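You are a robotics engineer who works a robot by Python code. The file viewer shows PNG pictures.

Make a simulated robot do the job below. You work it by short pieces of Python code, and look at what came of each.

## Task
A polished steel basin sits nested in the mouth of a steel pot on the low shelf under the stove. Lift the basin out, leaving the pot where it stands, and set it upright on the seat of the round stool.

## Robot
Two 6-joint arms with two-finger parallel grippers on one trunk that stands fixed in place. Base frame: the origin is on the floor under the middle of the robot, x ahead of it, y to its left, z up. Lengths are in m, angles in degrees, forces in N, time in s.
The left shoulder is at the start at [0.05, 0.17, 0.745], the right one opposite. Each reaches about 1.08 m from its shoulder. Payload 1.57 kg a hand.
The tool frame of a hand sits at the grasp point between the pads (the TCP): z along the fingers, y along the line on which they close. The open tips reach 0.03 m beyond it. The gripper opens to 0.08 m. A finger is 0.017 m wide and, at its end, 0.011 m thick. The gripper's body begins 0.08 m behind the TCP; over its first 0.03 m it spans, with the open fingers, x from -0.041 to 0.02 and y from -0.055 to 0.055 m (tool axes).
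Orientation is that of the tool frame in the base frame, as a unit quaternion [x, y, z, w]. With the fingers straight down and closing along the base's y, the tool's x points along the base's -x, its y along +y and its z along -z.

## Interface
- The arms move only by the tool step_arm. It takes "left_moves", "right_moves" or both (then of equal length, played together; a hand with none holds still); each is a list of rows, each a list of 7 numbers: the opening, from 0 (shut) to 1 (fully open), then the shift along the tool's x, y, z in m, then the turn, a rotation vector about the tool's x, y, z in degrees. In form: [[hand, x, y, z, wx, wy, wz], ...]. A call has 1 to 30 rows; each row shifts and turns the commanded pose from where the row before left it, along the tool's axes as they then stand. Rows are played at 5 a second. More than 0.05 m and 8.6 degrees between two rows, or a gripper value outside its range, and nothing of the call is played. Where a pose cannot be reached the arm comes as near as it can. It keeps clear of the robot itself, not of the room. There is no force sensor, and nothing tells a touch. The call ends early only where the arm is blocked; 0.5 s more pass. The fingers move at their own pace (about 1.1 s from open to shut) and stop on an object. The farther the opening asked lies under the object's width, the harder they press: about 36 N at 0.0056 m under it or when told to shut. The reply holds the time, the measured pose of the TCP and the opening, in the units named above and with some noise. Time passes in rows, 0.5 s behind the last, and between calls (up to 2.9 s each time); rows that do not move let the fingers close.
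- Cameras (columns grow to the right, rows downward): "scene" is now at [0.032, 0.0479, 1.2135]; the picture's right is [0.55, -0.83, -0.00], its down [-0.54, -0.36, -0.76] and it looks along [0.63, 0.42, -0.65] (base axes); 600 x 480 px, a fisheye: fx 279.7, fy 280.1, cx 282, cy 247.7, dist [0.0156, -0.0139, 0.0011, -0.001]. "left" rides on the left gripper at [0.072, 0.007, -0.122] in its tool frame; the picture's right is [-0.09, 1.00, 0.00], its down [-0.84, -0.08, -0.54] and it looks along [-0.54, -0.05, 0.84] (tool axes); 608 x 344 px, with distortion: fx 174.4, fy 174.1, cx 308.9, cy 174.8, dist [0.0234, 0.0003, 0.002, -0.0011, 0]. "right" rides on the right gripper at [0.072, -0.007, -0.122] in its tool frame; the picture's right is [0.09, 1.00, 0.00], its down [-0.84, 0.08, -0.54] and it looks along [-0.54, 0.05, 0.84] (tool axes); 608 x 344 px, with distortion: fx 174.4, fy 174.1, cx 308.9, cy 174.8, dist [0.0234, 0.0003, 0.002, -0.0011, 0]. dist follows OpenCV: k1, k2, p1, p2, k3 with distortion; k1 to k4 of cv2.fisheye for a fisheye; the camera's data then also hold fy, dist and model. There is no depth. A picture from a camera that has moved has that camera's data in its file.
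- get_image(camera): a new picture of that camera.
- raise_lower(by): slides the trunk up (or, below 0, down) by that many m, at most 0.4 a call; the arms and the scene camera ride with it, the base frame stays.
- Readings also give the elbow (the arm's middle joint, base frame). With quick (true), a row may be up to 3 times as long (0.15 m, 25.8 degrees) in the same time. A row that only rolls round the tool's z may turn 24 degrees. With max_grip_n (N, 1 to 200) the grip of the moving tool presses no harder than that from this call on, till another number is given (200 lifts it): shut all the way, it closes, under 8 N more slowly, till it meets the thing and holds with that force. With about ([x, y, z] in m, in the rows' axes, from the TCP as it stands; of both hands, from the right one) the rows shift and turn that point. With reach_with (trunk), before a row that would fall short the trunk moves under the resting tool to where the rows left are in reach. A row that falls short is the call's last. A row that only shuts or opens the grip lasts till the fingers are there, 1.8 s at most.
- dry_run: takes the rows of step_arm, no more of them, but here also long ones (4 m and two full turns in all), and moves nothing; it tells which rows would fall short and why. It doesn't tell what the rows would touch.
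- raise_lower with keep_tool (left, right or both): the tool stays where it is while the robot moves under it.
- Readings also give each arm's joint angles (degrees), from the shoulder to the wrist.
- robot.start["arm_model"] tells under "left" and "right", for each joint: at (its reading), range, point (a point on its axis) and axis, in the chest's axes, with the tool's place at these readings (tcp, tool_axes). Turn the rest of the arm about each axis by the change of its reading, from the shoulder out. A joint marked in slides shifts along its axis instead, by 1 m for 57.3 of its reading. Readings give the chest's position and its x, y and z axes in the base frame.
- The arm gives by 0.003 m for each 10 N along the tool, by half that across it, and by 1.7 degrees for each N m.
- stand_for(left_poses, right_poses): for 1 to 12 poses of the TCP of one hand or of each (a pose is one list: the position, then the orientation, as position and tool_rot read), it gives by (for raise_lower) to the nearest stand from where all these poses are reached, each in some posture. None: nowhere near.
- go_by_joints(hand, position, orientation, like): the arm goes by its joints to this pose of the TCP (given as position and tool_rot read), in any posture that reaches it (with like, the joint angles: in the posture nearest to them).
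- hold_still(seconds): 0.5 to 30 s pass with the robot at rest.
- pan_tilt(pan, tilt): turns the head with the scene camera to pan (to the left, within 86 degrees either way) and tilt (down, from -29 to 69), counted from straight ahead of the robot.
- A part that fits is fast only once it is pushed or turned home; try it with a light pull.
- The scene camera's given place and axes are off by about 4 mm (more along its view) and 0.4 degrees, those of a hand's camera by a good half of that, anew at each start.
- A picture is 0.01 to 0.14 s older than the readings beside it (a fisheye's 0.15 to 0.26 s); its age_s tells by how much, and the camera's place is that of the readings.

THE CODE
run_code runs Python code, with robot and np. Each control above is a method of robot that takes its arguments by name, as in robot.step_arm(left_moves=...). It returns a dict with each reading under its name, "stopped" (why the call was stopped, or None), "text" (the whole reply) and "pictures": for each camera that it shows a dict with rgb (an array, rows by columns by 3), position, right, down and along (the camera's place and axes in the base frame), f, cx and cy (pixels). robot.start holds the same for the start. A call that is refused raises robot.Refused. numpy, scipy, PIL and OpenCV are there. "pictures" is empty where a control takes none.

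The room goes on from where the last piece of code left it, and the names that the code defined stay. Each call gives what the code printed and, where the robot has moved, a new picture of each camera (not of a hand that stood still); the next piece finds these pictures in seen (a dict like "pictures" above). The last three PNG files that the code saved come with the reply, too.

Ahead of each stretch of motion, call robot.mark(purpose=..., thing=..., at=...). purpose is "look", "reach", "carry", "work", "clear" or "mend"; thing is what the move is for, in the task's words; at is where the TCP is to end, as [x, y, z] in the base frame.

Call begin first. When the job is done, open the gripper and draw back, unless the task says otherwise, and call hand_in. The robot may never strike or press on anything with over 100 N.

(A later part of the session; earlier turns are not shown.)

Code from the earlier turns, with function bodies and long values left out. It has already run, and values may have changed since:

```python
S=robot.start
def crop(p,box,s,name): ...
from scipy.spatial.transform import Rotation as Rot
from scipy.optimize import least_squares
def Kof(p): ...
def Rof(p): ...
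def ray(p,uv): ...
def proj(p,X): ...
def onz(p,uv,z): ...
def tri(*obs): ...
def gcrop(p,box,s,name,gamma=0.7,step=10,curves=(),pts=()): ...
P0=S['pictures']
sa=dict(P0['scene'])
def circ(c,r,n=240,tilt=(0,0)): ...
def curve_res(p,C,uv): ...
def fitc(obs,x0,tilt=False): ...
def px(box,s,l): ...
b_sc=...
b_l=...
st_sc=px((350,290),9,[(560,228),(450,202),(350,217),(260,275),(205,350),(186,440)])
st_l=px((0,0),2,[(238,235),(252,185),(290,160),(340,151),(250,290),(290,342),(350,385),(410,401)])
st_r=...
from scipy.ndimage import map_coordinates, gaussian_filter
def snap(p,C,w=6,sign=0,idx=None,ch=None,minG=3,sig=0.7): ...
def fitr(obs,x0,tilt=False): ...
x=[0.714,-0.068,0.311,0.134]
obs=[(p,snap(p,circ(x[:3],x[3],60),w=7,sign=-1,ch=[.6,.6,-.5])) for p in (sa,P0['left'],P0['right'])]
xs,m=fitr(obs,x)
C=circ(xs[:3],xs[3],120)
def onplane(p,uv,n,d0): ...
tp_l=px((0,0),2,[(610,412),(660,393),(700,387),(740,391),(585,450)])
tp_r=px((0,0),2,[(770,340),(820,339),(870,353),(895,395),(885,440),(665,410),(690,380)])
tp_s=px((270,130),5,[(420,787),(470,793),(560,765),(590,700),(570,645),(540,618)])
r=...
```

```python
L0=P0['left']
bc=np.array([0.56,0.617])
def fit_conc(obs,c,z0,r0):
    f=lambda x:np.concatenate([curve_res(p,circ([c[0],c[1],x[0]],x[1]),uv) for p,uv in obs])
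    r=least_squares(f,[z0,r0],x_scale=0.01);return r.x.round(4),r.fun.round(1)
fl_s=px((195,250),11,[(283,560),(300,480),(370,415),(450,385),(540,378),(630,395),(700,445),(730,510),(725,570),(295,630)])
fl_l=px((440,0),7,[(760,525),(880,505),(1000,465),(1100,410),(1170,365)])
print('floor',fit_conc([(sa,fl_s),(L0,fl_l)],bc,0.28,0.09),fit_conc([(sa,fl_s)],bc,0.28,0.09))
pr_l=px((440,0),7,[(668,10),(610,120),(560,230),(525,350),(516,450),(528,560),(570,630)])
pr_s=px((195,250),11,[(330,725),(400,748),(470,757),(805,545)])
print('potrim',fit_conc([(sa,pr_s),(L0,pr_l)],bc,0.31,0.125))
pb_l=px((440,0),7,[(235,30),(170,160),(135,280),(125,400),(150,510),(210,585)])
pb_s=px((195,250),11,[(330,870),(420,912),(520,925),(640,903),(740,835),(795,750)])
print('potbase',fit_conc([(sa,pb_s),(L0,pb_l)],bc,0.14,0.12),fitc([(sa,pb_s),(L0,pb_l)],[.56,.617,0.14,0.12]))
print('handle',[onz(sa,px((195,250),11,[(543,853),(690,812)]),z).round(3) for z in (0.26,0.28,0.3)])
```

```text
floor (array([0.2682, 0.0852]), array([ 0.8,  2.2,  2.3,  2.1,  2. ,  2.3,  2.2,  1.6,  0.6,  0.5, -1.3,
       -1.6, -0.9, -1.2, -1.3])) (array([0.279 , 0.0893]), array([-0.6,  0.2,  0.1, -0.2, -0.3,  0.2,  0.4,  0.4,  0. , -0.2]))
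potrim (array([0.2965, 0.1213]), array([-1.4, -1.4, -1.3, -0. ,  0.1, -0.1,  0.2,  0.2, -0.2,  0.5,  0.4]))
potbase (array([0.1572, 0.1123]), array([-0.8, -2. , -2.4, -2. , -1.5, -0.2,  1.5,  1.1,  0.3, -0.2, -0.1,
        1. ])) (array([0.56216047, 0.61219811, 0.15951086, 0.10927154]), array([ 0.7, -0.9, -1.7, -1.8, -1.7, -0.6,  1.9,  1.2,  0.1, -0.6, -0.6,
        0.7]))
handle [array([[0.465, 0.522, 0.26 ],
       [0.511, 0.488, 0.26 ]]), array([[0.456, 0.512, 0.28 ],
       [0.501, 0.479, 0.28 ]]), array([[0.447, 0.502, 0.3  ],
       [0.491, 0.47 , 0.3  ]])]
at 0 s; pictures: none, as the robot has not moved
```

```python
from scipy.spatial.transform import Slerp
ez=np.array([0,0,1.]); SH={'left':np.array([0.0512,0.1706]),'right':np.array([0.0512,-0.1694])}
def hd(a): a=np.radians(a); return np.array([np.cos(a),np.sin(a),0])
def Rgrip(head,tilt):  # closing radially, fingers leaning away from the robot
    u=hd(head); t=np.radians(tilt); z=np.sin(t)*u-np.cos(t)*ez; y=np.cos(t)*u+np.sin(t)*ez
    return Rot.from_matrix(np.c_[np.cross(y,z),y,z])
def Rpitch(head,tilt):
    u=hd(head); t=np.radians(tilt); z=np.sin(t)*u-np.cos(t)*ez; x=-np.cos(t)*u-np.sin(t)*ez
    return Rot.from_matrix(np.c_[x,np.cross(z,x),z])
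def tcp_of(W,R): return W+0.22*R.as_matrix()[:,2]
def wrist_of(p,R): return np.array(p)-0.22*R.as_matrix()[:,2]
def rows_of(poses,grips):
    out=[]
    for (p0,R0),(p1,R1),g in zip(poses[:-1],poses[1:],grips):
        out.append([float(g)]+R0.inv().apply(p1-p0).tolist()+(R0.inv()*R1).as_rotvec(degrees=True).tolist())
    return out
def ease(n,a=0.25):
    t=np.linspace(0,1,2001); v=np.minimum(1,np.minimum(t,1-t)/a); v=v*v*(3-2*v)*0.9+0.1; s=np.r_[0,np.cumsum(v[1:])]; s/=s[-1]
    return np.interp(np.linspace(0,1,n+1),t,s)
def wpath(W0,R0,W1,R1,n):
    sl=Slerp([0,1],Rot.concatenate([R0,R1])); return [(tcp_of(W0+(W1-W0)*s,sl(min(s,1))),sl(min(s,1))) for s in ease(n)]
def chk(rows): a=np.array(rows); print('rows',len(a),'max step',np.linalg.norm(a[:,1:4],axis=1).max().round(4),np.linalg.norm(a[:,4:],axis=1).max().round(2))
RL0=Rot.from_quat(S['left_tool_rot']); RR0=Rot.from_quat(S['right_tool_rot'])
WL0=wrist_of(S['left_position'],RL0); WR0=wrist_of(S['right_position'],RR0)
yaw=41.3
WL1=np.r_[SH['left'],WL0[2]]+0.42*hd(yaw); RL1=Rgrip(yaw,10)
WR1=np.r_[SH['right'],WR0[2]]+0.45*hd(-33); RR1=Rpitch(48,58)
n=14
pl=wpath(WL0,RL0,WL1,RL1,n); pr=wpath(WR0,RR0,WR1,RR1,n)
lm=rows_of(pl,np.linspace(1,0.85,n)); rm=rows_of(pr,[1]*n)
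chk(lm);chk(rm);print(pl[-1][0],pr[-1][0])
print(robot.dry_run(left_moves=lm,right_moves=rm)['text'])
```

```text
rows 14 max step 0.0373 4.58
rows 14 max step 0.0383 6.81
[0.39543118 0.47301448 0.52784229] [ 0.55344184 -0.2758386   0.62791776]
every row is in reach
at 0 s; pictures: scene
```

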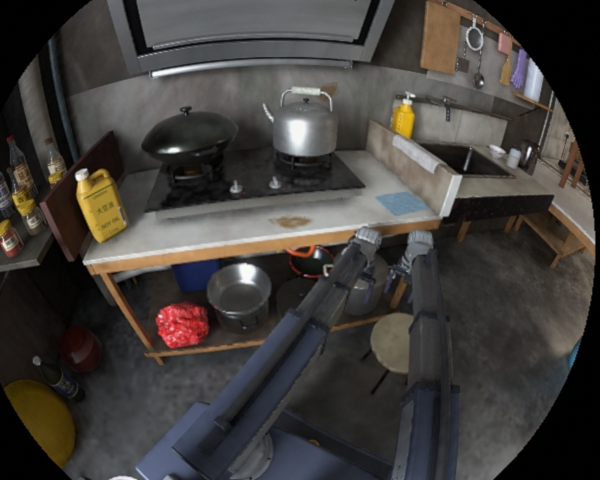

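```python
def show(r):
    print({k:v for k,v in r.items() if k not in('pictures','text')})
robot.mark(purpose='reach',thing='basin',at=pl[-1][0].round(3).tolist())
r=robot.step_arm(left_moves=lm,right_moves=rm); show(r)
```

```text
{'stopped': None, 'clock': 3.5, 'left_position': [0.3953, 0.472, 0.5266], 'left_tool_rot': [0.411, 0.908, 0.079, 0.036], 'left_gripper_width': 0.068, 'left_joint angles': [41.4, 0.0, 0.4, 0.8, 0.0, -80.1, -90.0], 'left_elbow': [0.2906, 0.3828, 0.7479], 'right_position': [0.5518, -0.2761, 0.6277], 'right_tool_rot': [-0.354, 0.798, 0.196, 0.446], 'right_gripper_width': 0.0799, 'right_joint angles': [32.9, 0.0, 0.6, 2.2, 57.8, -82.1, -85.2], 'right_elbow': [0.3434, -0.3594, 0.7434], "left joints allow a turn about the tool's z of": [80.0, -260.0], "right joints allow a turn about the tool's z of": [250.0, -80.0], 'trunk travel left (down, up)': [-0.25, 0.72], 'chest position': [0.0005, 0.0004, 0.7433], 'chest axes': [[1.0, 0.0, 0.0001], [0.0, 1.0, -0.0001], [-0.0001, 0.0001, 1.0]], 'head pan, tilt': [33.7, 40.5]}
at 4 s; pictures: scene, right, left
```

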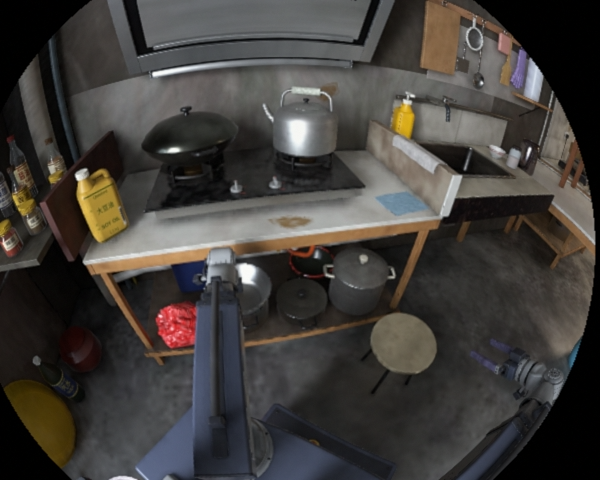

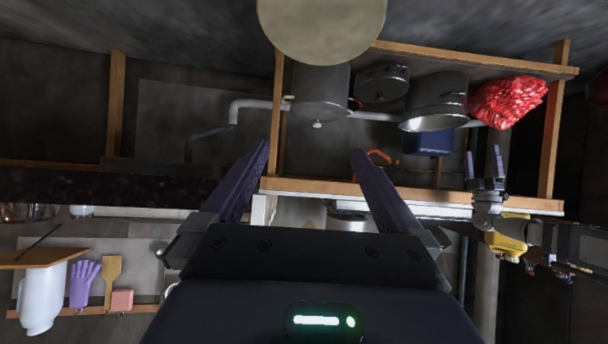

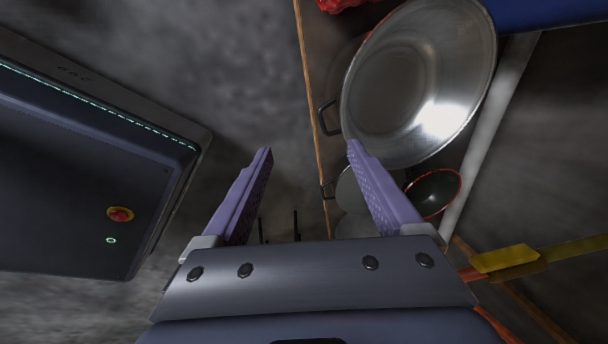

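```python
def avg(cam,n=5):
    ps=[robot.get_image(camera=cam)['pictures'][cam] for i in range(n)]
    p=dict(ps[0]); p['rgb']=np.mean([q['rgb'] for q in ps],0).astype(np.uint8)
    for k in('position','right','down','along'): p[k]=np.mean([q[k] for q in ps],0)
    return p
L1,R1,S1=avg('left'),avg('right'),avg('scene')
Cb=circ([0.5605,0.6165,0.355],0.137,120); Cp=circ([0.5605,0.6165,0.297],0.121,120)
gcrop(L1,(300,0,520,190),5,'a.png',curves=[Cb,Cp])
gcrop(R1,(340,40,520,220),6,'b.png',curves=[Cb,Cp])
gcrop(L1,(420,180,608,344),6,'c.png')
```

```text
at 4 s; pictures: a.png, b.png, c.png
```

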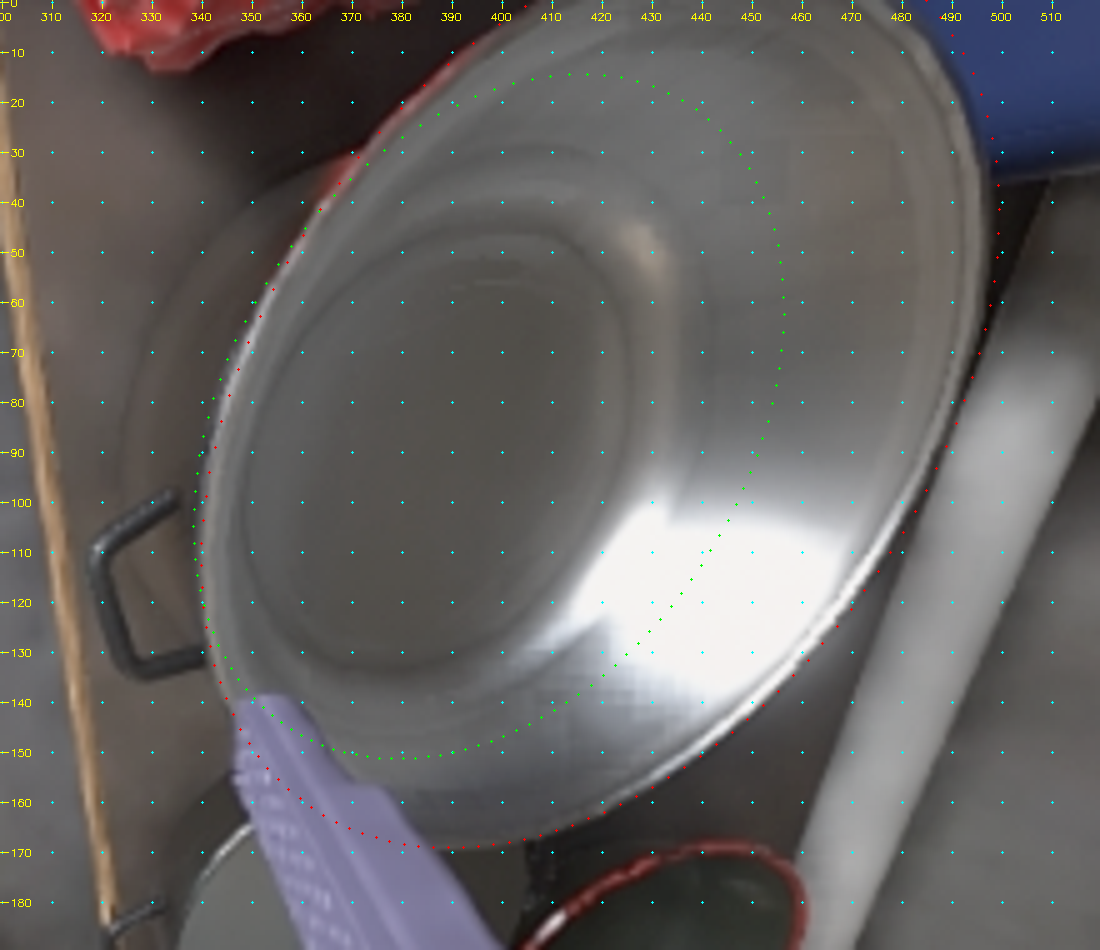

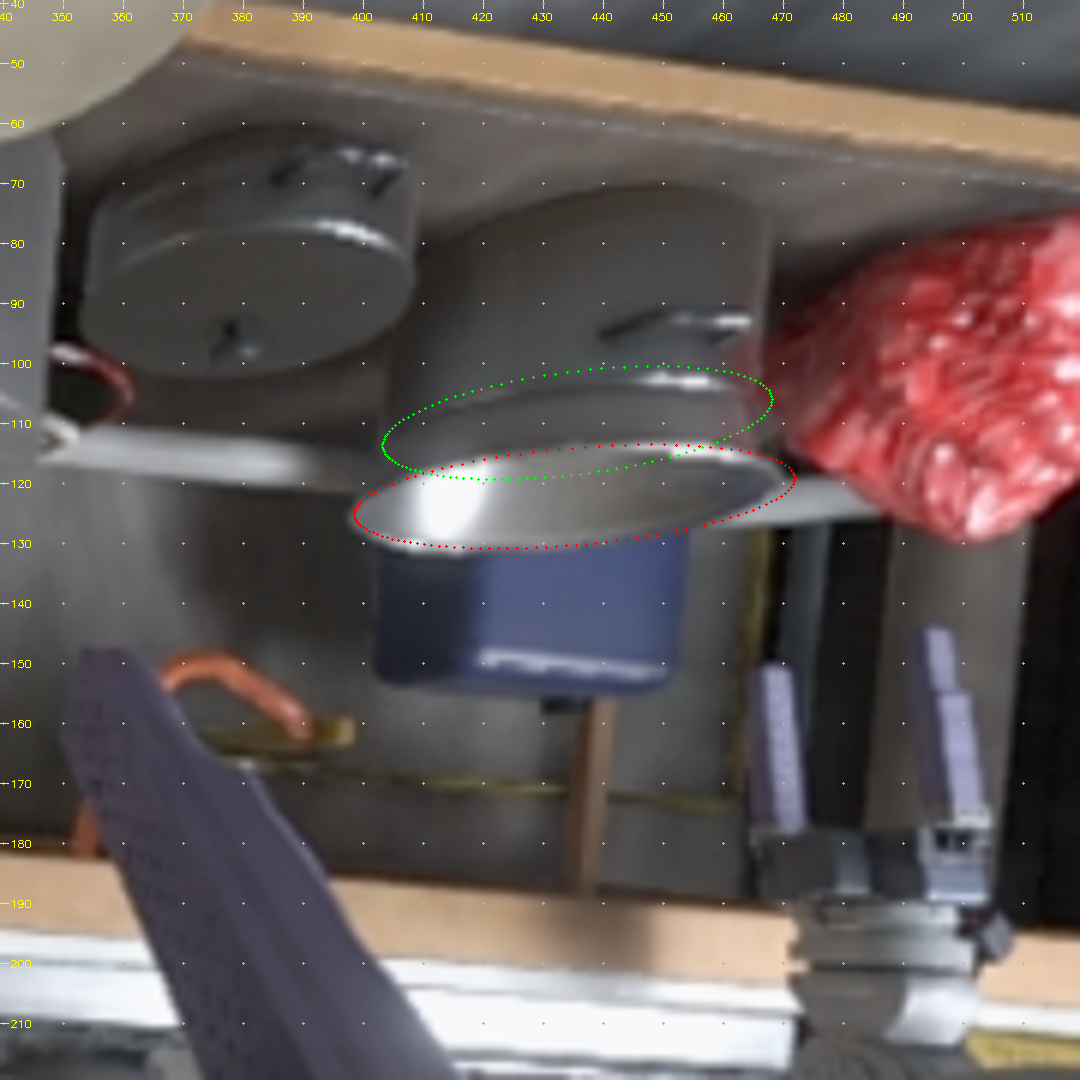

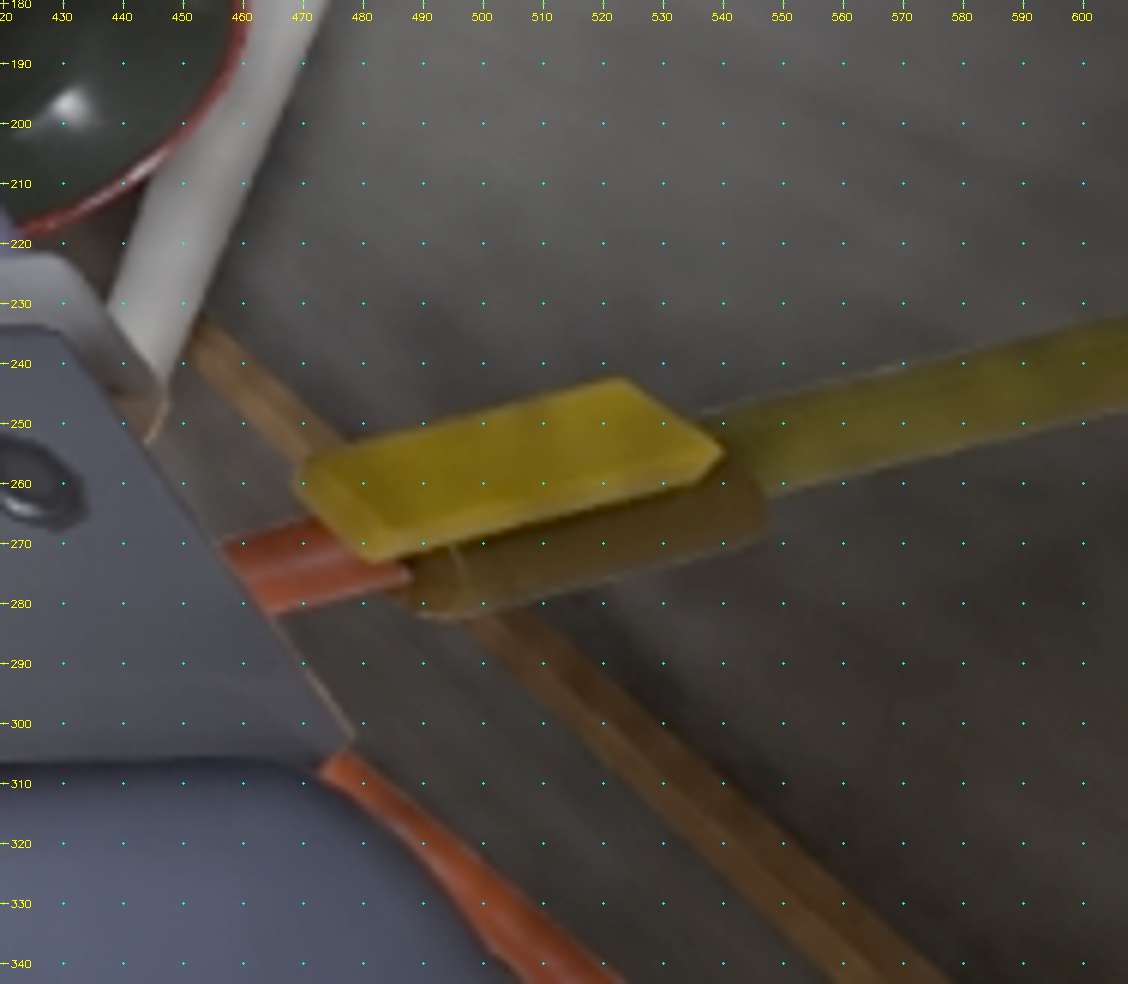

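```python
b_l1=px((300,0),5,[(515,12),(440,70),(358,150),(295,235),(240,340),(207,450),(198,540),(206,640),(228,695),(440,847),(520,841),(600,815),(700,755),(800,665),(880,555),(945,425),(982,310),(990,230),(972,130),(935,60),(895,10)])
b_r1=px((340,40),6,[(349,520),(370,492),(430,470),(520,453),(620,444),(700,444),(760,455),(788,478),(770,503),(700,528),(600,546),(500,553),(420,554),(370,542)])
obs=[(sa,b_sc),(L0,b_l),(L1,b_l1),(R1,b_r1)]
xb,res=fitc(obs,[0.56,0.617,0.355,0.137]);print(xb.round(4),res)
xb2,res=fitc(obs,[0.56,0.617,0.355,0.137],True);print(xb2.round(4),res)
print('left only',fitc([(L0,b_l),(L1,b_l1)],[0.56,0.617,0.355,0.137]))
bc=xb[:2]
fl_l1=px((300,0),5,[(243,510),(270,370),(340,280),(430,235),(520,228),(590,260),(628,350),(615,460),(565,560),(480,645),(390,675),(300,650),(255,590)])
print('floor',fitc([(sa,fl_s),(L1,fl_l1)],[.56,.617,.27,.085]),fit_conc([(L1,fl_l1)],bc,.27,.08))
pr_r=px((340,40),6,[(420,415),(500,397),(600,382),(680,380),(740,390)])
print('potrim',fit_conc([(sa,pr_s),(L0,pr_l),(R1,pr_r)],bc,0.31,0.125))
print('handle',tri((L1,(319.3,109.5)),(R1,(463,92.5)),(sa,(244,327))),tri((L1,(327.5,133)),(R1,(450,92)),(sa,(257.2,323.3))))
print('valve',tri((L1,(478,264)),(R1,(397,161))),tri((L1,(492,277)),(R1,(390,162))))
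print('hose low',tri((L0,(527,218)),(R1,(375,150))))
# counter edges as lines: sum s, height z, slope
def fitline(obs,x0):
    def f(x):
        P=np.array([x[0]/2,x[0]/2,x[1]]); d=np.array([np.cos(x[2]),np.sin(x[2]),0]); o=[]
        for p,uv in obs:
            n=np.cross(d,P-p['position']); n/=np.linalg.norm(n); o+=list(ray(p,uv)@n*p['f'])
        return np.array(o)
    r=least_squares(f,x0,x_scale=0.01);return r.x[:2].round(4),np.degrees(r.x[2]).round(2),r.fun.round(1)
print('apron bottom',fitline([(sa,[(92,274.5),(175,264),(220,258),(280,250.5),(390,234),(436,228)]),(R1,px((340,40),6,[(20,853),(500,885),(760,905),(1060,927)]))],[0.98,0.65,-0.785]))
print('counter top',fitline([(sa,[(84,261),(200,243.5),(270,235),(340,226),(438,215)]),(R1,px((340,40),6,[(20,955),(500,992),(760,1010),(1060,1030)]))],[0.98,0.72,-0.785]))
print('shelf',fitline([(sa,[(144,352.5),(200,347.3),(260,339.5),(335,326),(380,315.5)]),(R1,px((340,40),6,[(220,45),(500,90),(800,128),(1060,165)])),(L1,px((300,0),5,[(15,180),(65,520),(112,860)]))],[0.98,0.14,-0.785]))
gcrop(S1,(355,300,450,400),9,'a.png',curves=[circ([0.718,-0.067,0.30],0.14)])
gcrop(R1,(240,0,400,80),7,'b.png',curves=[circ([0.718,-0.067,0.30],0.14)])
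gcrop(R1,(440,130,608,290),6,'c.png')
```

```text
[0.5601 0.6137 0.3537 0.1369] [-0.1  0.9  1.9  1.9  2.   2.1  1.9  0.8 -0.1 -0.5 -0.9 -1.1 -0.1  0.1
 -0.4 -0.3 -0.5  0.2 -0.8  0.6  1.4  1.5  0.6  0.2  0.  -0.4 -0.1 -0.6
 -1.2 -1.2  0.8  0.4  0.8  0.8  0.7  0.1 -0.7 -1.  -2.2 -0.6  0.1  0.4
  0.3  0.4 -0.1 -0.   1.   1.2 -0.1 -1.7 -1.7  1.2  0.  -0.2 -0.4 -0.4
 -0.2 -0.6 -1.1  0.5  0.8  1.   1.2  2.1  2. ]
[ 0.5602  0.6139  0.3532  0.1364  0.007  -0.0114] [ 0.   1.   1.9  1.8  1.9  1.9  1.7  0.8 -0.1 -0.4 -0.8 -1.1 -0.2 -0.1
 -0.6 -0.4 -0.5  0.3 -1.5  0.   1.   1.2  0.5  0.3  0.4  0.2  0.4 -0.2
 -1.  -1.2  1.2  0.7  0.9  0.8  0.7  0.1 -0.7 -0.9 -2.  -0.3  0.3  0.5
  0.1  0.  -0.6 -0.6  0.5  0.7 -0.4 -1.6 -1.3  1.2  0.1 -0.3 -0.7 -0.8
 -0.7 -1.1 -0.7  0.8  1.   1.   1.   1.9  1.8]
left only (array([0.55997617, 0.61407162, 0.35292907, 0.13675157]), array([-1.1,  0.3,  1.2,  1.2,  0.4, -0. , -0.1, -0.4, -0. , -0.4, -1. ,
       -0.9,  0.7,  0.3,  0.6,  0.7,  0.6,  0.1, -0.7, -1. , -2.1, -0.3,
        0.5,  0.8,  0.7,  0.8,  0.3,  0.4,  1.5,  1.6,  0.3, -1.4, -1.4]))
floor (array([0.55525335, 0.61133745, 0.27416255, 0.08682454]), array([ 0.5,  2.1,  2.3,  2.1,  2. ,  2.2,  1.9,  1. , -0.2, -0. , -0.9,
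        1.2,  1.1, -0.8, -1.1, -0. , -0.8, -1.6, -1.6, -0.5, -0.2, -0.1,
       -0.3])) (array([0.2631, 0.0883]), array([-1.1,  0.9,  0.9, -0.7, -0.7,  0.9,  0.3, -0.6, -0.7,  0.3,  0.5,
        0.2, -0.3]))
potrim (array([0.3044, 0.1243]), array([-1.3, -1.3, -1.2, -1.1,  0.7,  0.5,  0.9,  0.7,  0.1,  0.2, -0.7,
        0.1, -1. , -1. , -1.1, -1.5]))
handle (array([0.45650081, 0.50950466, 0.2760034 ]), [array([2.9, 0.4]), array([ 1.5, -0.1]), array([0.5, 0.7])]) (array([0.49884704, 0.47822981, 0.27810063]), [array([0.9, 0.2]), array([-0.1,  0.3]), array([-0. ,  0.7])])
valve (array([0.66152047, 0.47959171, 0.5490457 ]), [array([-0.4, -0.3]), array([-0. ,  0.1])]) (array([0.69020006, 0.47642987, 0.55645924]), [array([-2. , -1.8]), array([-0.2,  0.5])])
hose low (array([0.73229114, 0.38465216, 0.51266186]), [array([-0.1, -1.7]), array([-0.4,  0.3])])
apron bottom (array([0.9752, 0.6539]), np.float64(-44.53), array([ 0.5, -0.1, -0.2, -0.8,  0.5,  0.2,  0.8, -0.2, -0.4, -0.6]))
counter top (array([0.9683, 0.7201]), np.float64(-44.58), array([-0.2,  0.5, -0.3,  0.1, -0.1, -0. ,  0.3,  0. , -0.3]))
shelf (array([0.9684, 0.1586]), np.float64(-44.82), array([ 0.7,  0.9,  0.8,  0.6,  0.8, -0.9, -0.5, -0.6, -0.3, -0.6, -0.3,
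       -0.4]))
at 4 s; pictures: a.png, b.png, c.png
```

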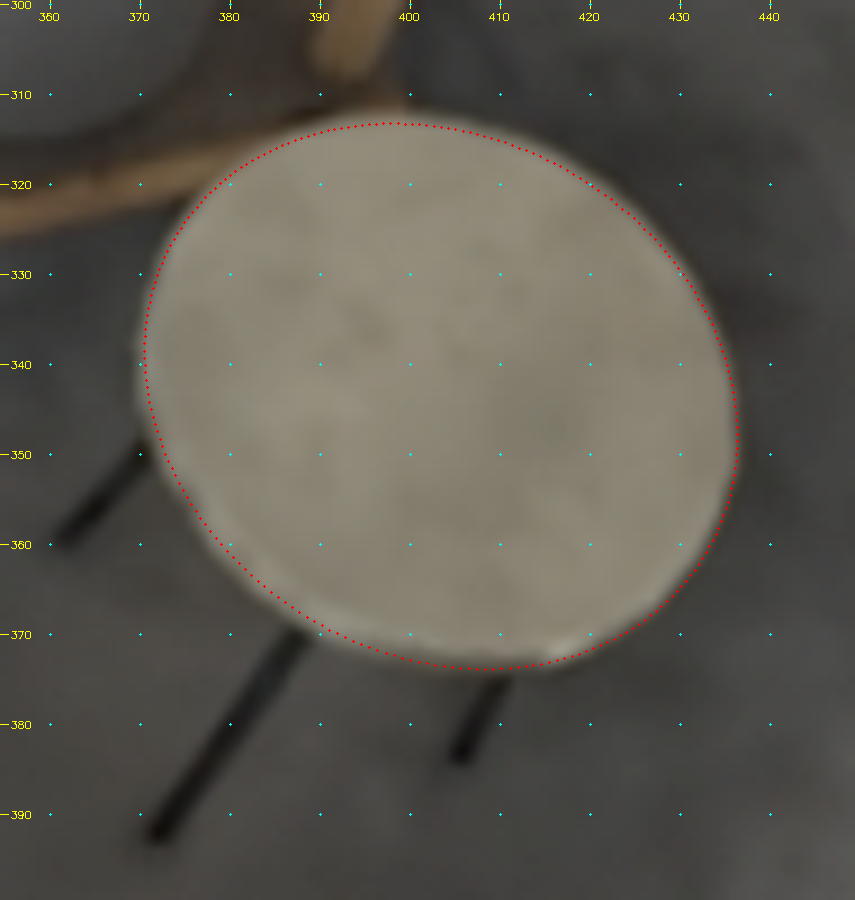

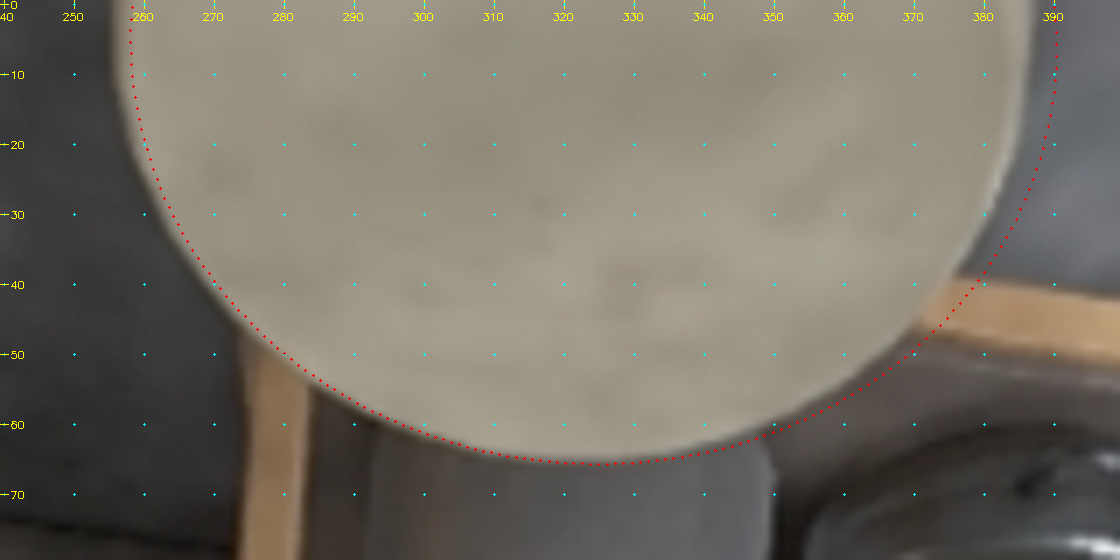

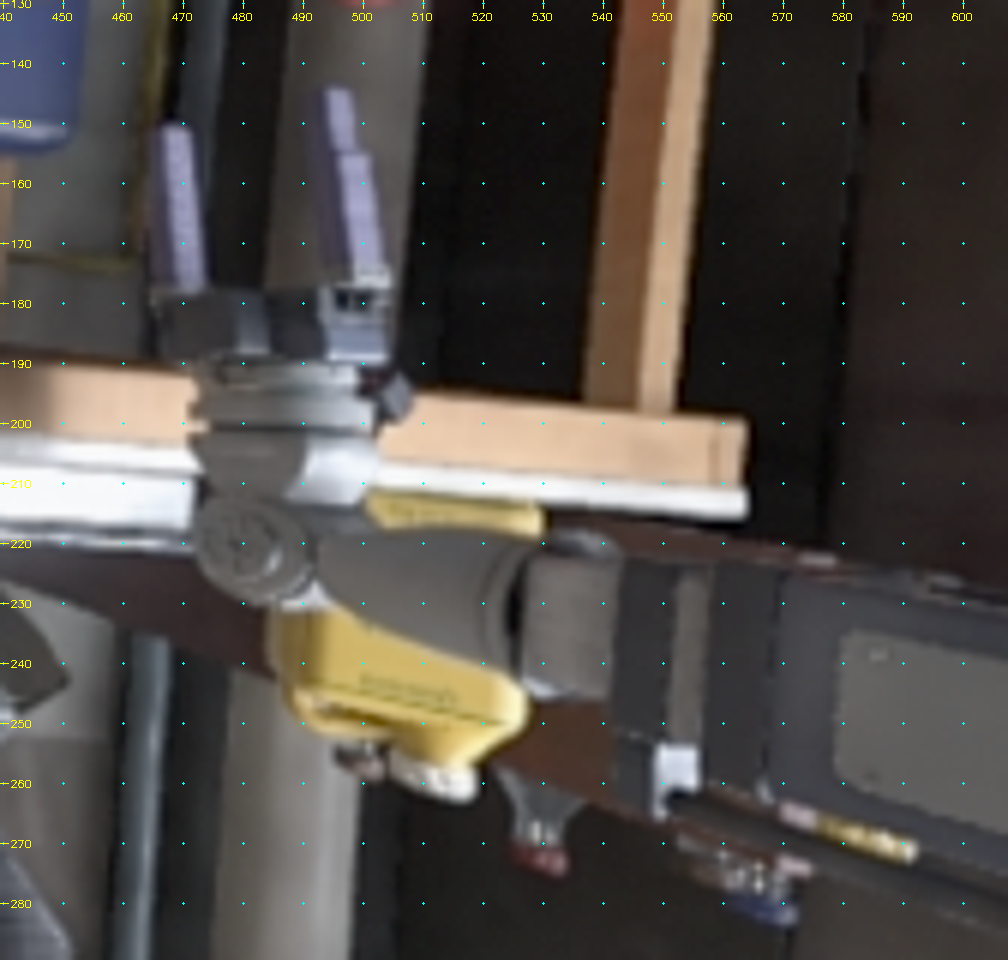

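```python
robot.mark(purpose='reach',thing='basin',at=[0.395,0.472,0.405])
r=robot.raise_lower(by=-0.122); show(r)
L2,R2,S2=avg('left'),avg('right'),avg('scene')
Cb=circ(xb[:3],xb[3],180); Cp=circ([*bc,0.303],0.123,180)
gcrop(L2,(330,0,608,250),4,'a.png',curves=[Cb,Cp])
gcrop(R2,(385,90,505,180),9,'b.png',curves=[Cb,Cp])
```

```text
{'stopped': None, 'clock': 5.5, 'left_position': [0.394, 0.4737, 0.405], 'left_tool_rot': [0.41, 0.908, 0.078, 0.036], 'left_gripper_width': 0.068, 'left_joint angles': [41.4, 0.0, 0.4, 0.8, 0.0, -80.1, -90.0], 'left_elbow': [0.2921, 0.3817, 0.6227], 'right_position': [0.5529, -0.2753, 0.5052], 'right_tool_rot': [-0.355, 0.799, 0.196, 0.444], 'right_gripper_width': 0.0799, 'right_joint angles': [32.9, 0.0, 0.6, 2.2, 57.8, -82.1, -85.1], 'right_elbow': [0.3443, -0.3556, 0.6212], 'trunk travel left (down, up)': [-0.128, 0.842], 'chest position': [-0.0002, 0.0007, 0.6211], 'chest axes': [[1.0, 0.0, 0.0001], [0.0, 1.0, -0.0001], [-0.0001, 0.0001, 1.0]], 'head pan, tilt': [33.7, 40.5]}
at 5 s; pictures: scene, right, left, a.png, b.png
```

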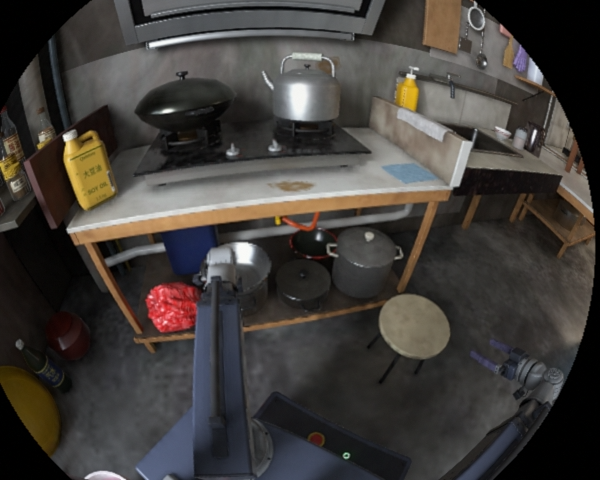

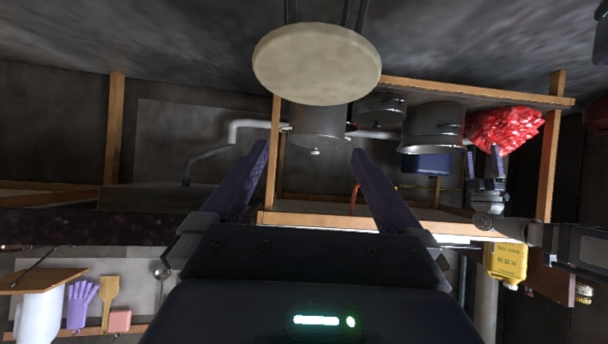

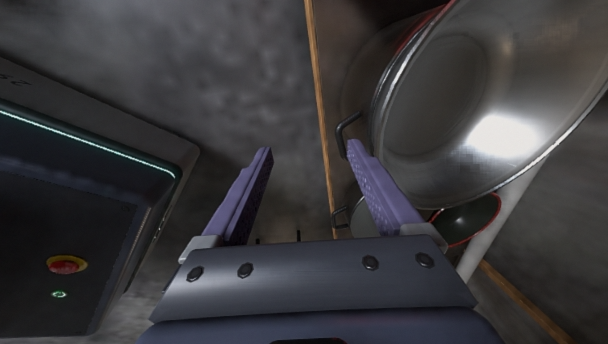

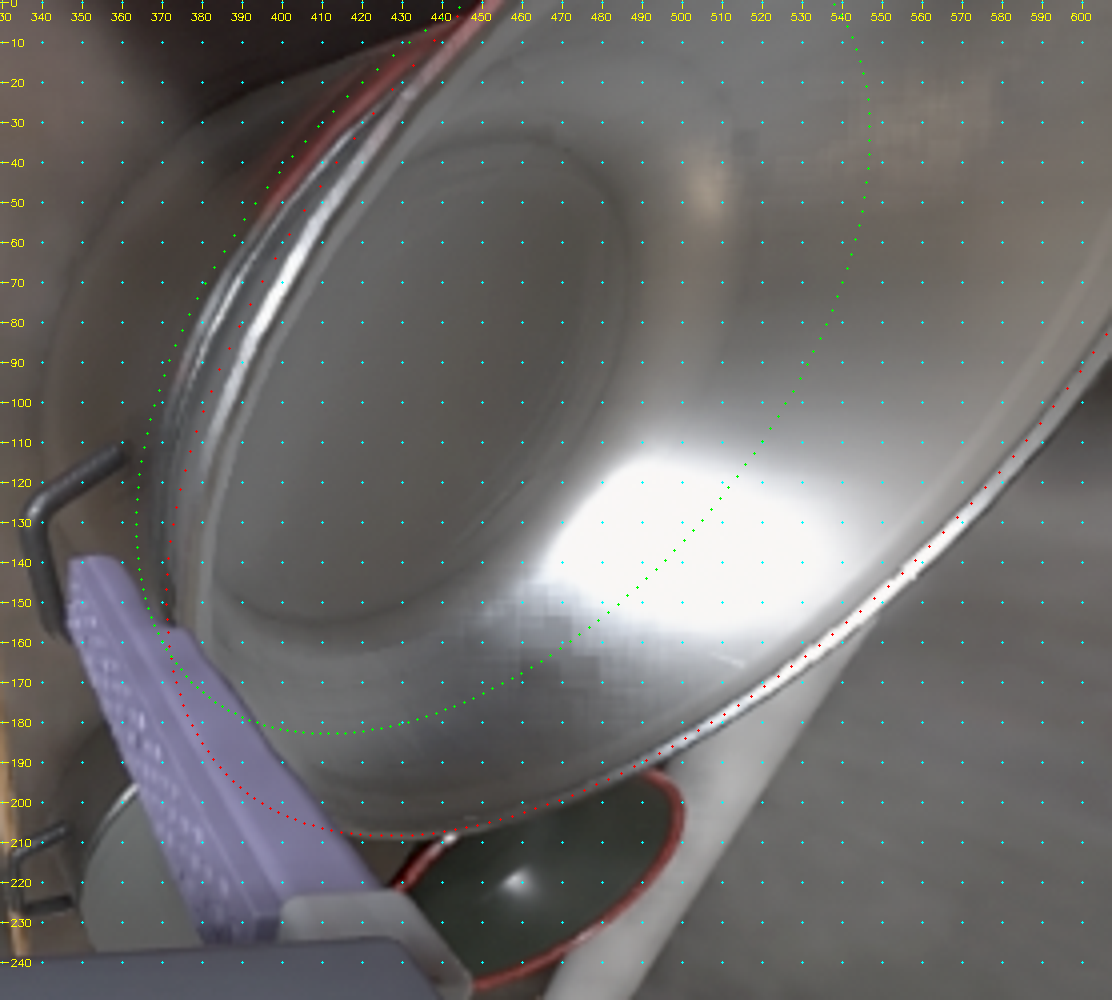

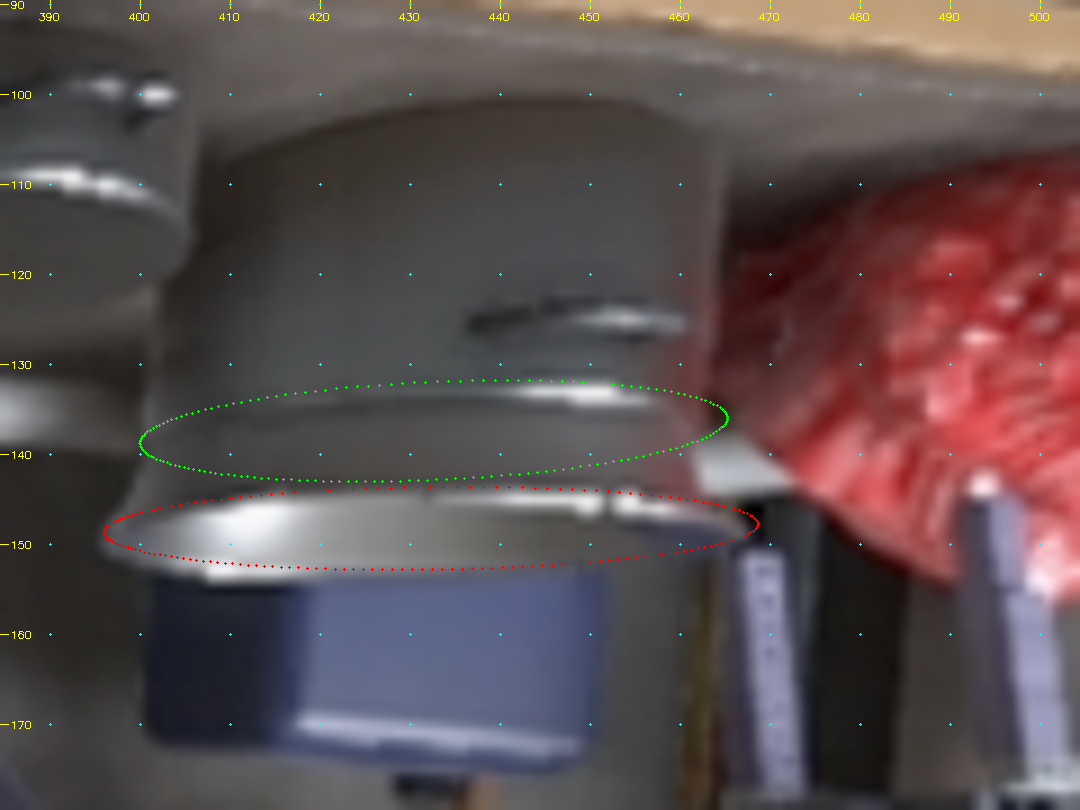

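```python
gcrop(L2,(340,20,460,170),7,'a.png',gamma=0.6)
gcrop(L2,(220,120,400,250),6,'b.png',gamma=0.6)
gcrop(R2,(240,10,400,115),7,'c.png',curves=[circ([0.718,-0.067,0.30],0.14)])
Rl=Rot.from_quat(r['left_tool_rot']); pl_=np.array(r['left_position'])
tips=np.array([[sx*0.0085,sy*w,0.03] for sy in(-1,1) for w in (0.034,0.045) for sx in(1,-1)])
print(np.c_[tips,proj(L2,Rl.apply(tips)+pl_)].round(4))
```

```text
[[ 8.500000e-03 -3.400000e-02  3.000000e-02  2.709165e+02  1.475047e+02]
 [-8.500000e-03 -3.400000e-02  3.000000e-02  2.745555e+02  1.633660e+02]
 [ 8.500000e-03 -4.500000e-02  3.000000e-02  2.592949e+02  1.485039e+02]
 [-8.500000e-03 -4.500000e-02  3.000000e-02  2.635487e+02  1.642750e+02]
 [ 8.500000e-03  3.400000e-02  3.000000e-02  3.441671e+02  1.411282e+02]
 [-8.500000e-03  3.400000e-02  3.000000e-02  3.438793e+02  1.576402e+02]
 [ 8.500000e-03  4.500000e-02  3.000000e-02  3.563269e+02  1.400565e+02]
 [-8.500000e-03  4.500000e-02  3.000000e-02  3.553709e+02  1.566909e+02]]
at 5 s; pictures: a.png, b.png, c.png
```

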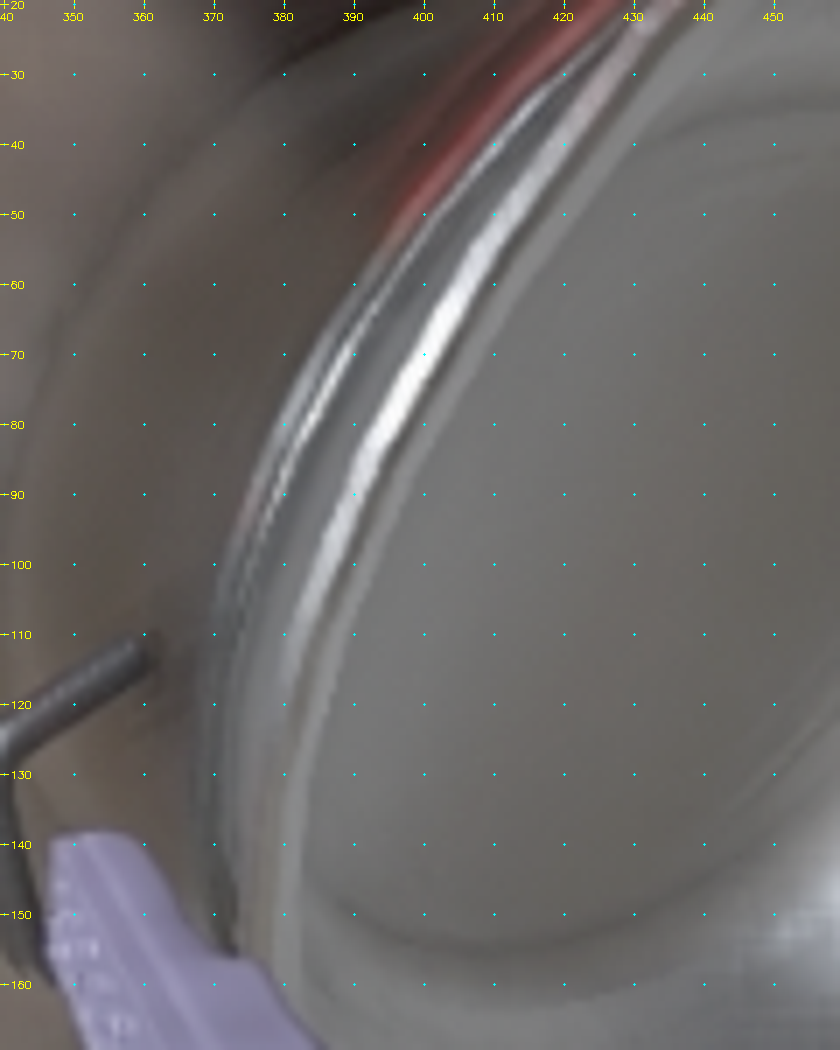

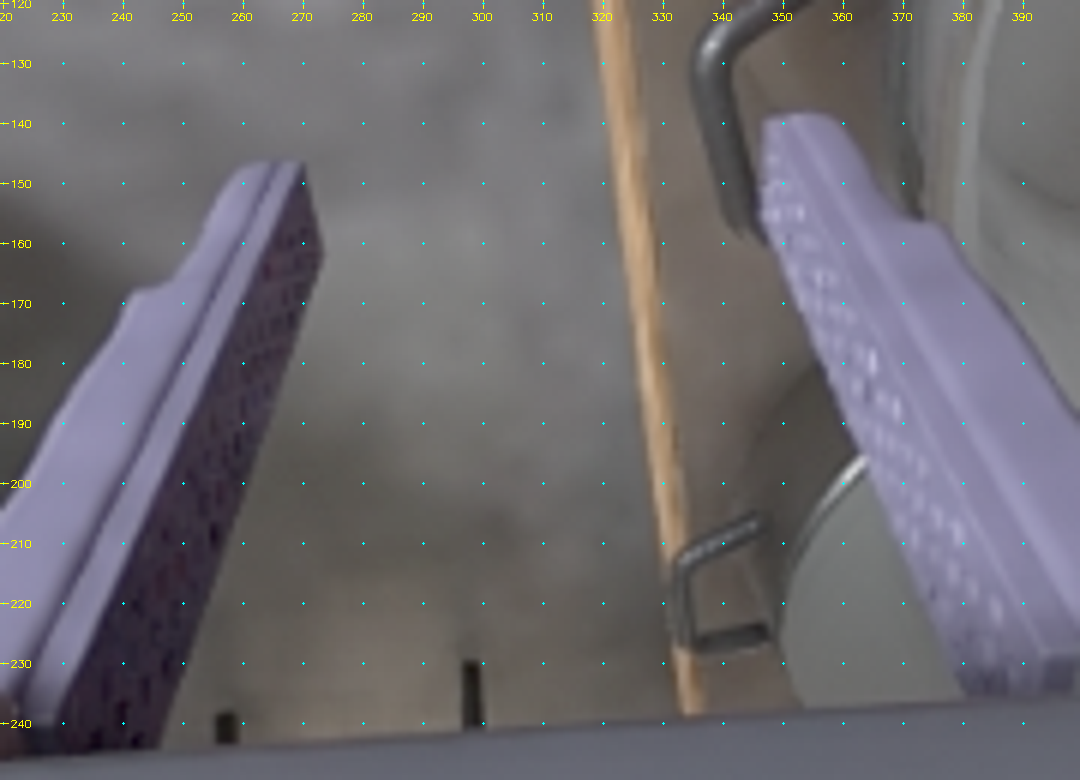

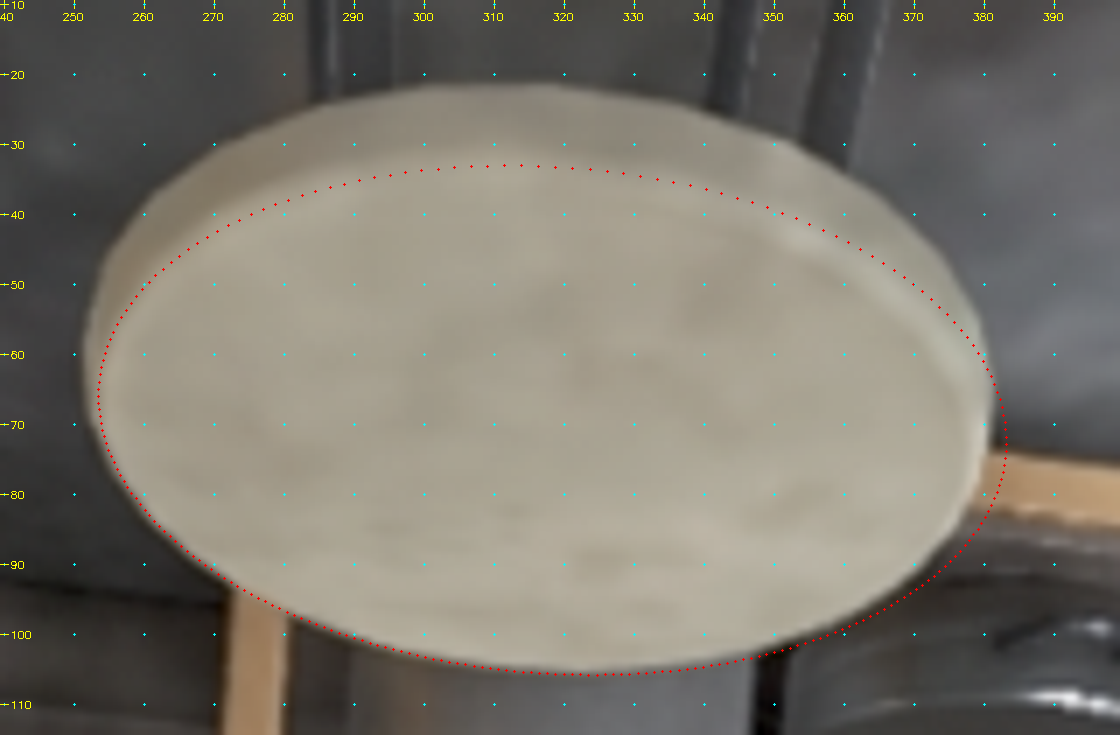

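```python
from scipy.spatial import ConvexHull
def adj(p,d):
    q=dict(p); R=Rof(p); q['position']=p['position']+d[:3]@R
    R2_=Rot.from_rotvec(d[3:6]).as_matrix()@R; q['right'],q['down'],q['along']=R2_; return q
def hull_res(p,Cs,uv):
    q=np.vstack([proj(p,C) for C in Cs]); q=q[np.isfinite(q).all(1)]; h=ConvexHull(q); return (np.array(uv)@h.equations[:,:2].T+h.equations[:,2]).max(1)
def torus(c,R,r): return [circ([c[0],c[1],c[2]+r*np.sin(a)],R+r*np.cos(a),120) for a in np.radians([-80,-40,0,40,80])]
def seat(x): return [circ([x[0],x[1],x[2]],x[3]-0.004,120),circ([x[0],x[1],x[2]-0.004],x[3],120),circ([x[0],x[1],x[2]-x[4]],x[3],120)]
b_l2=px((340,20),7,[(628,20),(545,130),(465,250),(390,360),(335,470),(290,580),(255,720),(240,860)])+px((330,0),4,[(400,840),(500,828),(640,778),(780,695),(900,595),(1000,480),(1100,352)])
b_r2=px((385,90),9,[(97,540),(140,510),(250,495),(400,488),(550,491),(680,505),(750,530),(700,553),(560,570),(400,581),(240,585),(140,570)])
pr_l2=px((340,20),7,[(380,260),(300,370),(240,490),(205,620),(192,760)])
pr_r2=px((385,90),9,[(260,403),(400,388),(520,384),(620,386)])
views={'s0':('s',sa),'s1':('s',S1),'s2':('s',S2),'l0':('l',L0),'l1':('l',L1),'l2':('l',L2),'r0':('r',P0['right']),'r1':('r',R1),'r2':('r',R2)}
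def snap_hull(p,Cs,w=4,ch=[.6,.6,-.5],sign=-1,n=60):
    q=np.vstack([proj(p,C) for C in Cs]); h=ConvexHull(q); V=q[h.vertices]; V=np.vstack([V,V[:1]]); s=np.r_[0,np.cumsum(np.linalg.norm(np.diff(V,axis=0),axis=1))]
    ss=np.linspace(0,s[-1],n,endpoint=False); Q=np.c_[np.interp(ss,s,V[:,0]),np.interp(ss,s,V[:,1])]
    g=gaussian_filter((p['rgb'].astype(float))@np.array(ch),0.6); t=np.roll(Q,-1,0)-np.roll(Q,1,0); t/=np.linalg.norm(t,axis=1)[:,None]; out=[]; k=np.arange(-w,w+.01,.25)
    for a,b in zip(Q,t):
        nn=np.array([b[1],-b[0]]); nn*=np.sign(nn@(a-Q.mean(0))); L=a+k[:,None]*nn
        if L.min()<1 or L[:,0].max()>g.shape[1]-2 or L[:,1].max()>g.shape[0]-2: continue
        v=sign*np.gradient(map_coordinates(g,[L[:,1],L[:,0]],order=1),.25); j=v.argmax()
        if v[j]>6 and 0<j<len(k)-1: out.append(L[j])
    return np.array(out)
xs0=[0.719,-0.069,0.302,0.139,0.025]
st_obs={k:snap_hull(views[k][1],seat(xs0)) for k in('s1','s2','l0','r0','r1','r2')}
st_obs['l0']=np.array([u for u in st_obs['l0'] if not(u[0]>205 and u[1]>143)])
b_obs={'s0':b_sc,'l0':b_l,'l1':b_l1,'l2':b_l2,'r1':b_r1,'r2':b_r2}
p_obs={'l0':pr_l,'l2':pr_l2,'r2':pr_r2}
vk=list(views)
def cams(x):
    m={'s':x[12:18],'l':x[18:24],'r':x[24:30]}
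    return {k:adj(views[k][1],m[views[k][0]]+x[30+6*i:36+6*i]) for i,k in enumerate(vk)}
sig=np.r_[[.004,.004,.006]+[.007]*3,([.0025]*3+[.004]*3)*2,([.0006]*3+[.0015]*3)*len(vk)]
def F(x):
    c=cams(x); o=[]
    for k,uv in b_obs.items(): o.append(hull_res(c[k],torus(x[:3],x[3]-0.003,0.003),uv)/0.8)
    for k,uv in p_obs.items(): o.append(hull_res(c[k],torus([x[0],x[1],x[4]],x[5]-0.002,0.002),uv)/0.8)
    for k,uv in st_obs.items(): o.append(hull_res(c[k],seat(x[6:11]),uv)/1.2)
    o.append(x[11:12]); return np.concatenate(o+[x[12:]/sig])
x0=np.r_[0.56,0.614,0.353,0.137,0.303,0.122,xs0,0,np.zeros(len(sig))]
sol=least_squares(F,x0,x_scale=0.005,loss='soft_l1',max_nfev=25)
X=sol.x; cov=np.linalg.inv(sol.jac.T@sol.jac+1e-6*np.eye(len(X)))
print(X[:11].round(4),np.sqrt(np.diag(cov))[:11].round(4),X[12:30].round(4),np.sqrt(np.mean(sol.fun**2)))
cc=cams(X)
gcrop(cc['l2'],(330,0,608,250),4,'a.png',curves=[circ(X[:3],X[3]),circ([X[0],X[1],X[4]],X[5])],step=0)
gcrop(cc['r2'],(385,90,505,180),9,'b.png',curves=[circ(X[:3],X[3]),circ([X[0],X[1],X[4]],X[5])],step=0)
gcrop(cc['r2'],(240,10,400,115),7,'c.png',curves=seat(X[6:11]),step=0)
```

```text
[ 0.5611  0.6128  0.3546  0.1361  0.3015  0.1197  0.7188 -0.0729  0.2998
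  0.1391  0.0171] [0.0016 0.0016 0.0027 0.0006 0.0032 0.0017 0.0013 0.0016 0.0019 0.0007
 0.0018] [ 0.0006 -0.0005  0.002   0.0056 -0.0045 -0.0064 -0.0006  0.0018  0.0031
 -0.0042 -0.0054 -0.0013  0.0008  0.0015 -0.0032 -0.0047  0.001  -0.0005] 0.5476234030335775
at 5 s; pictures: a.png, b.png, c.png
```

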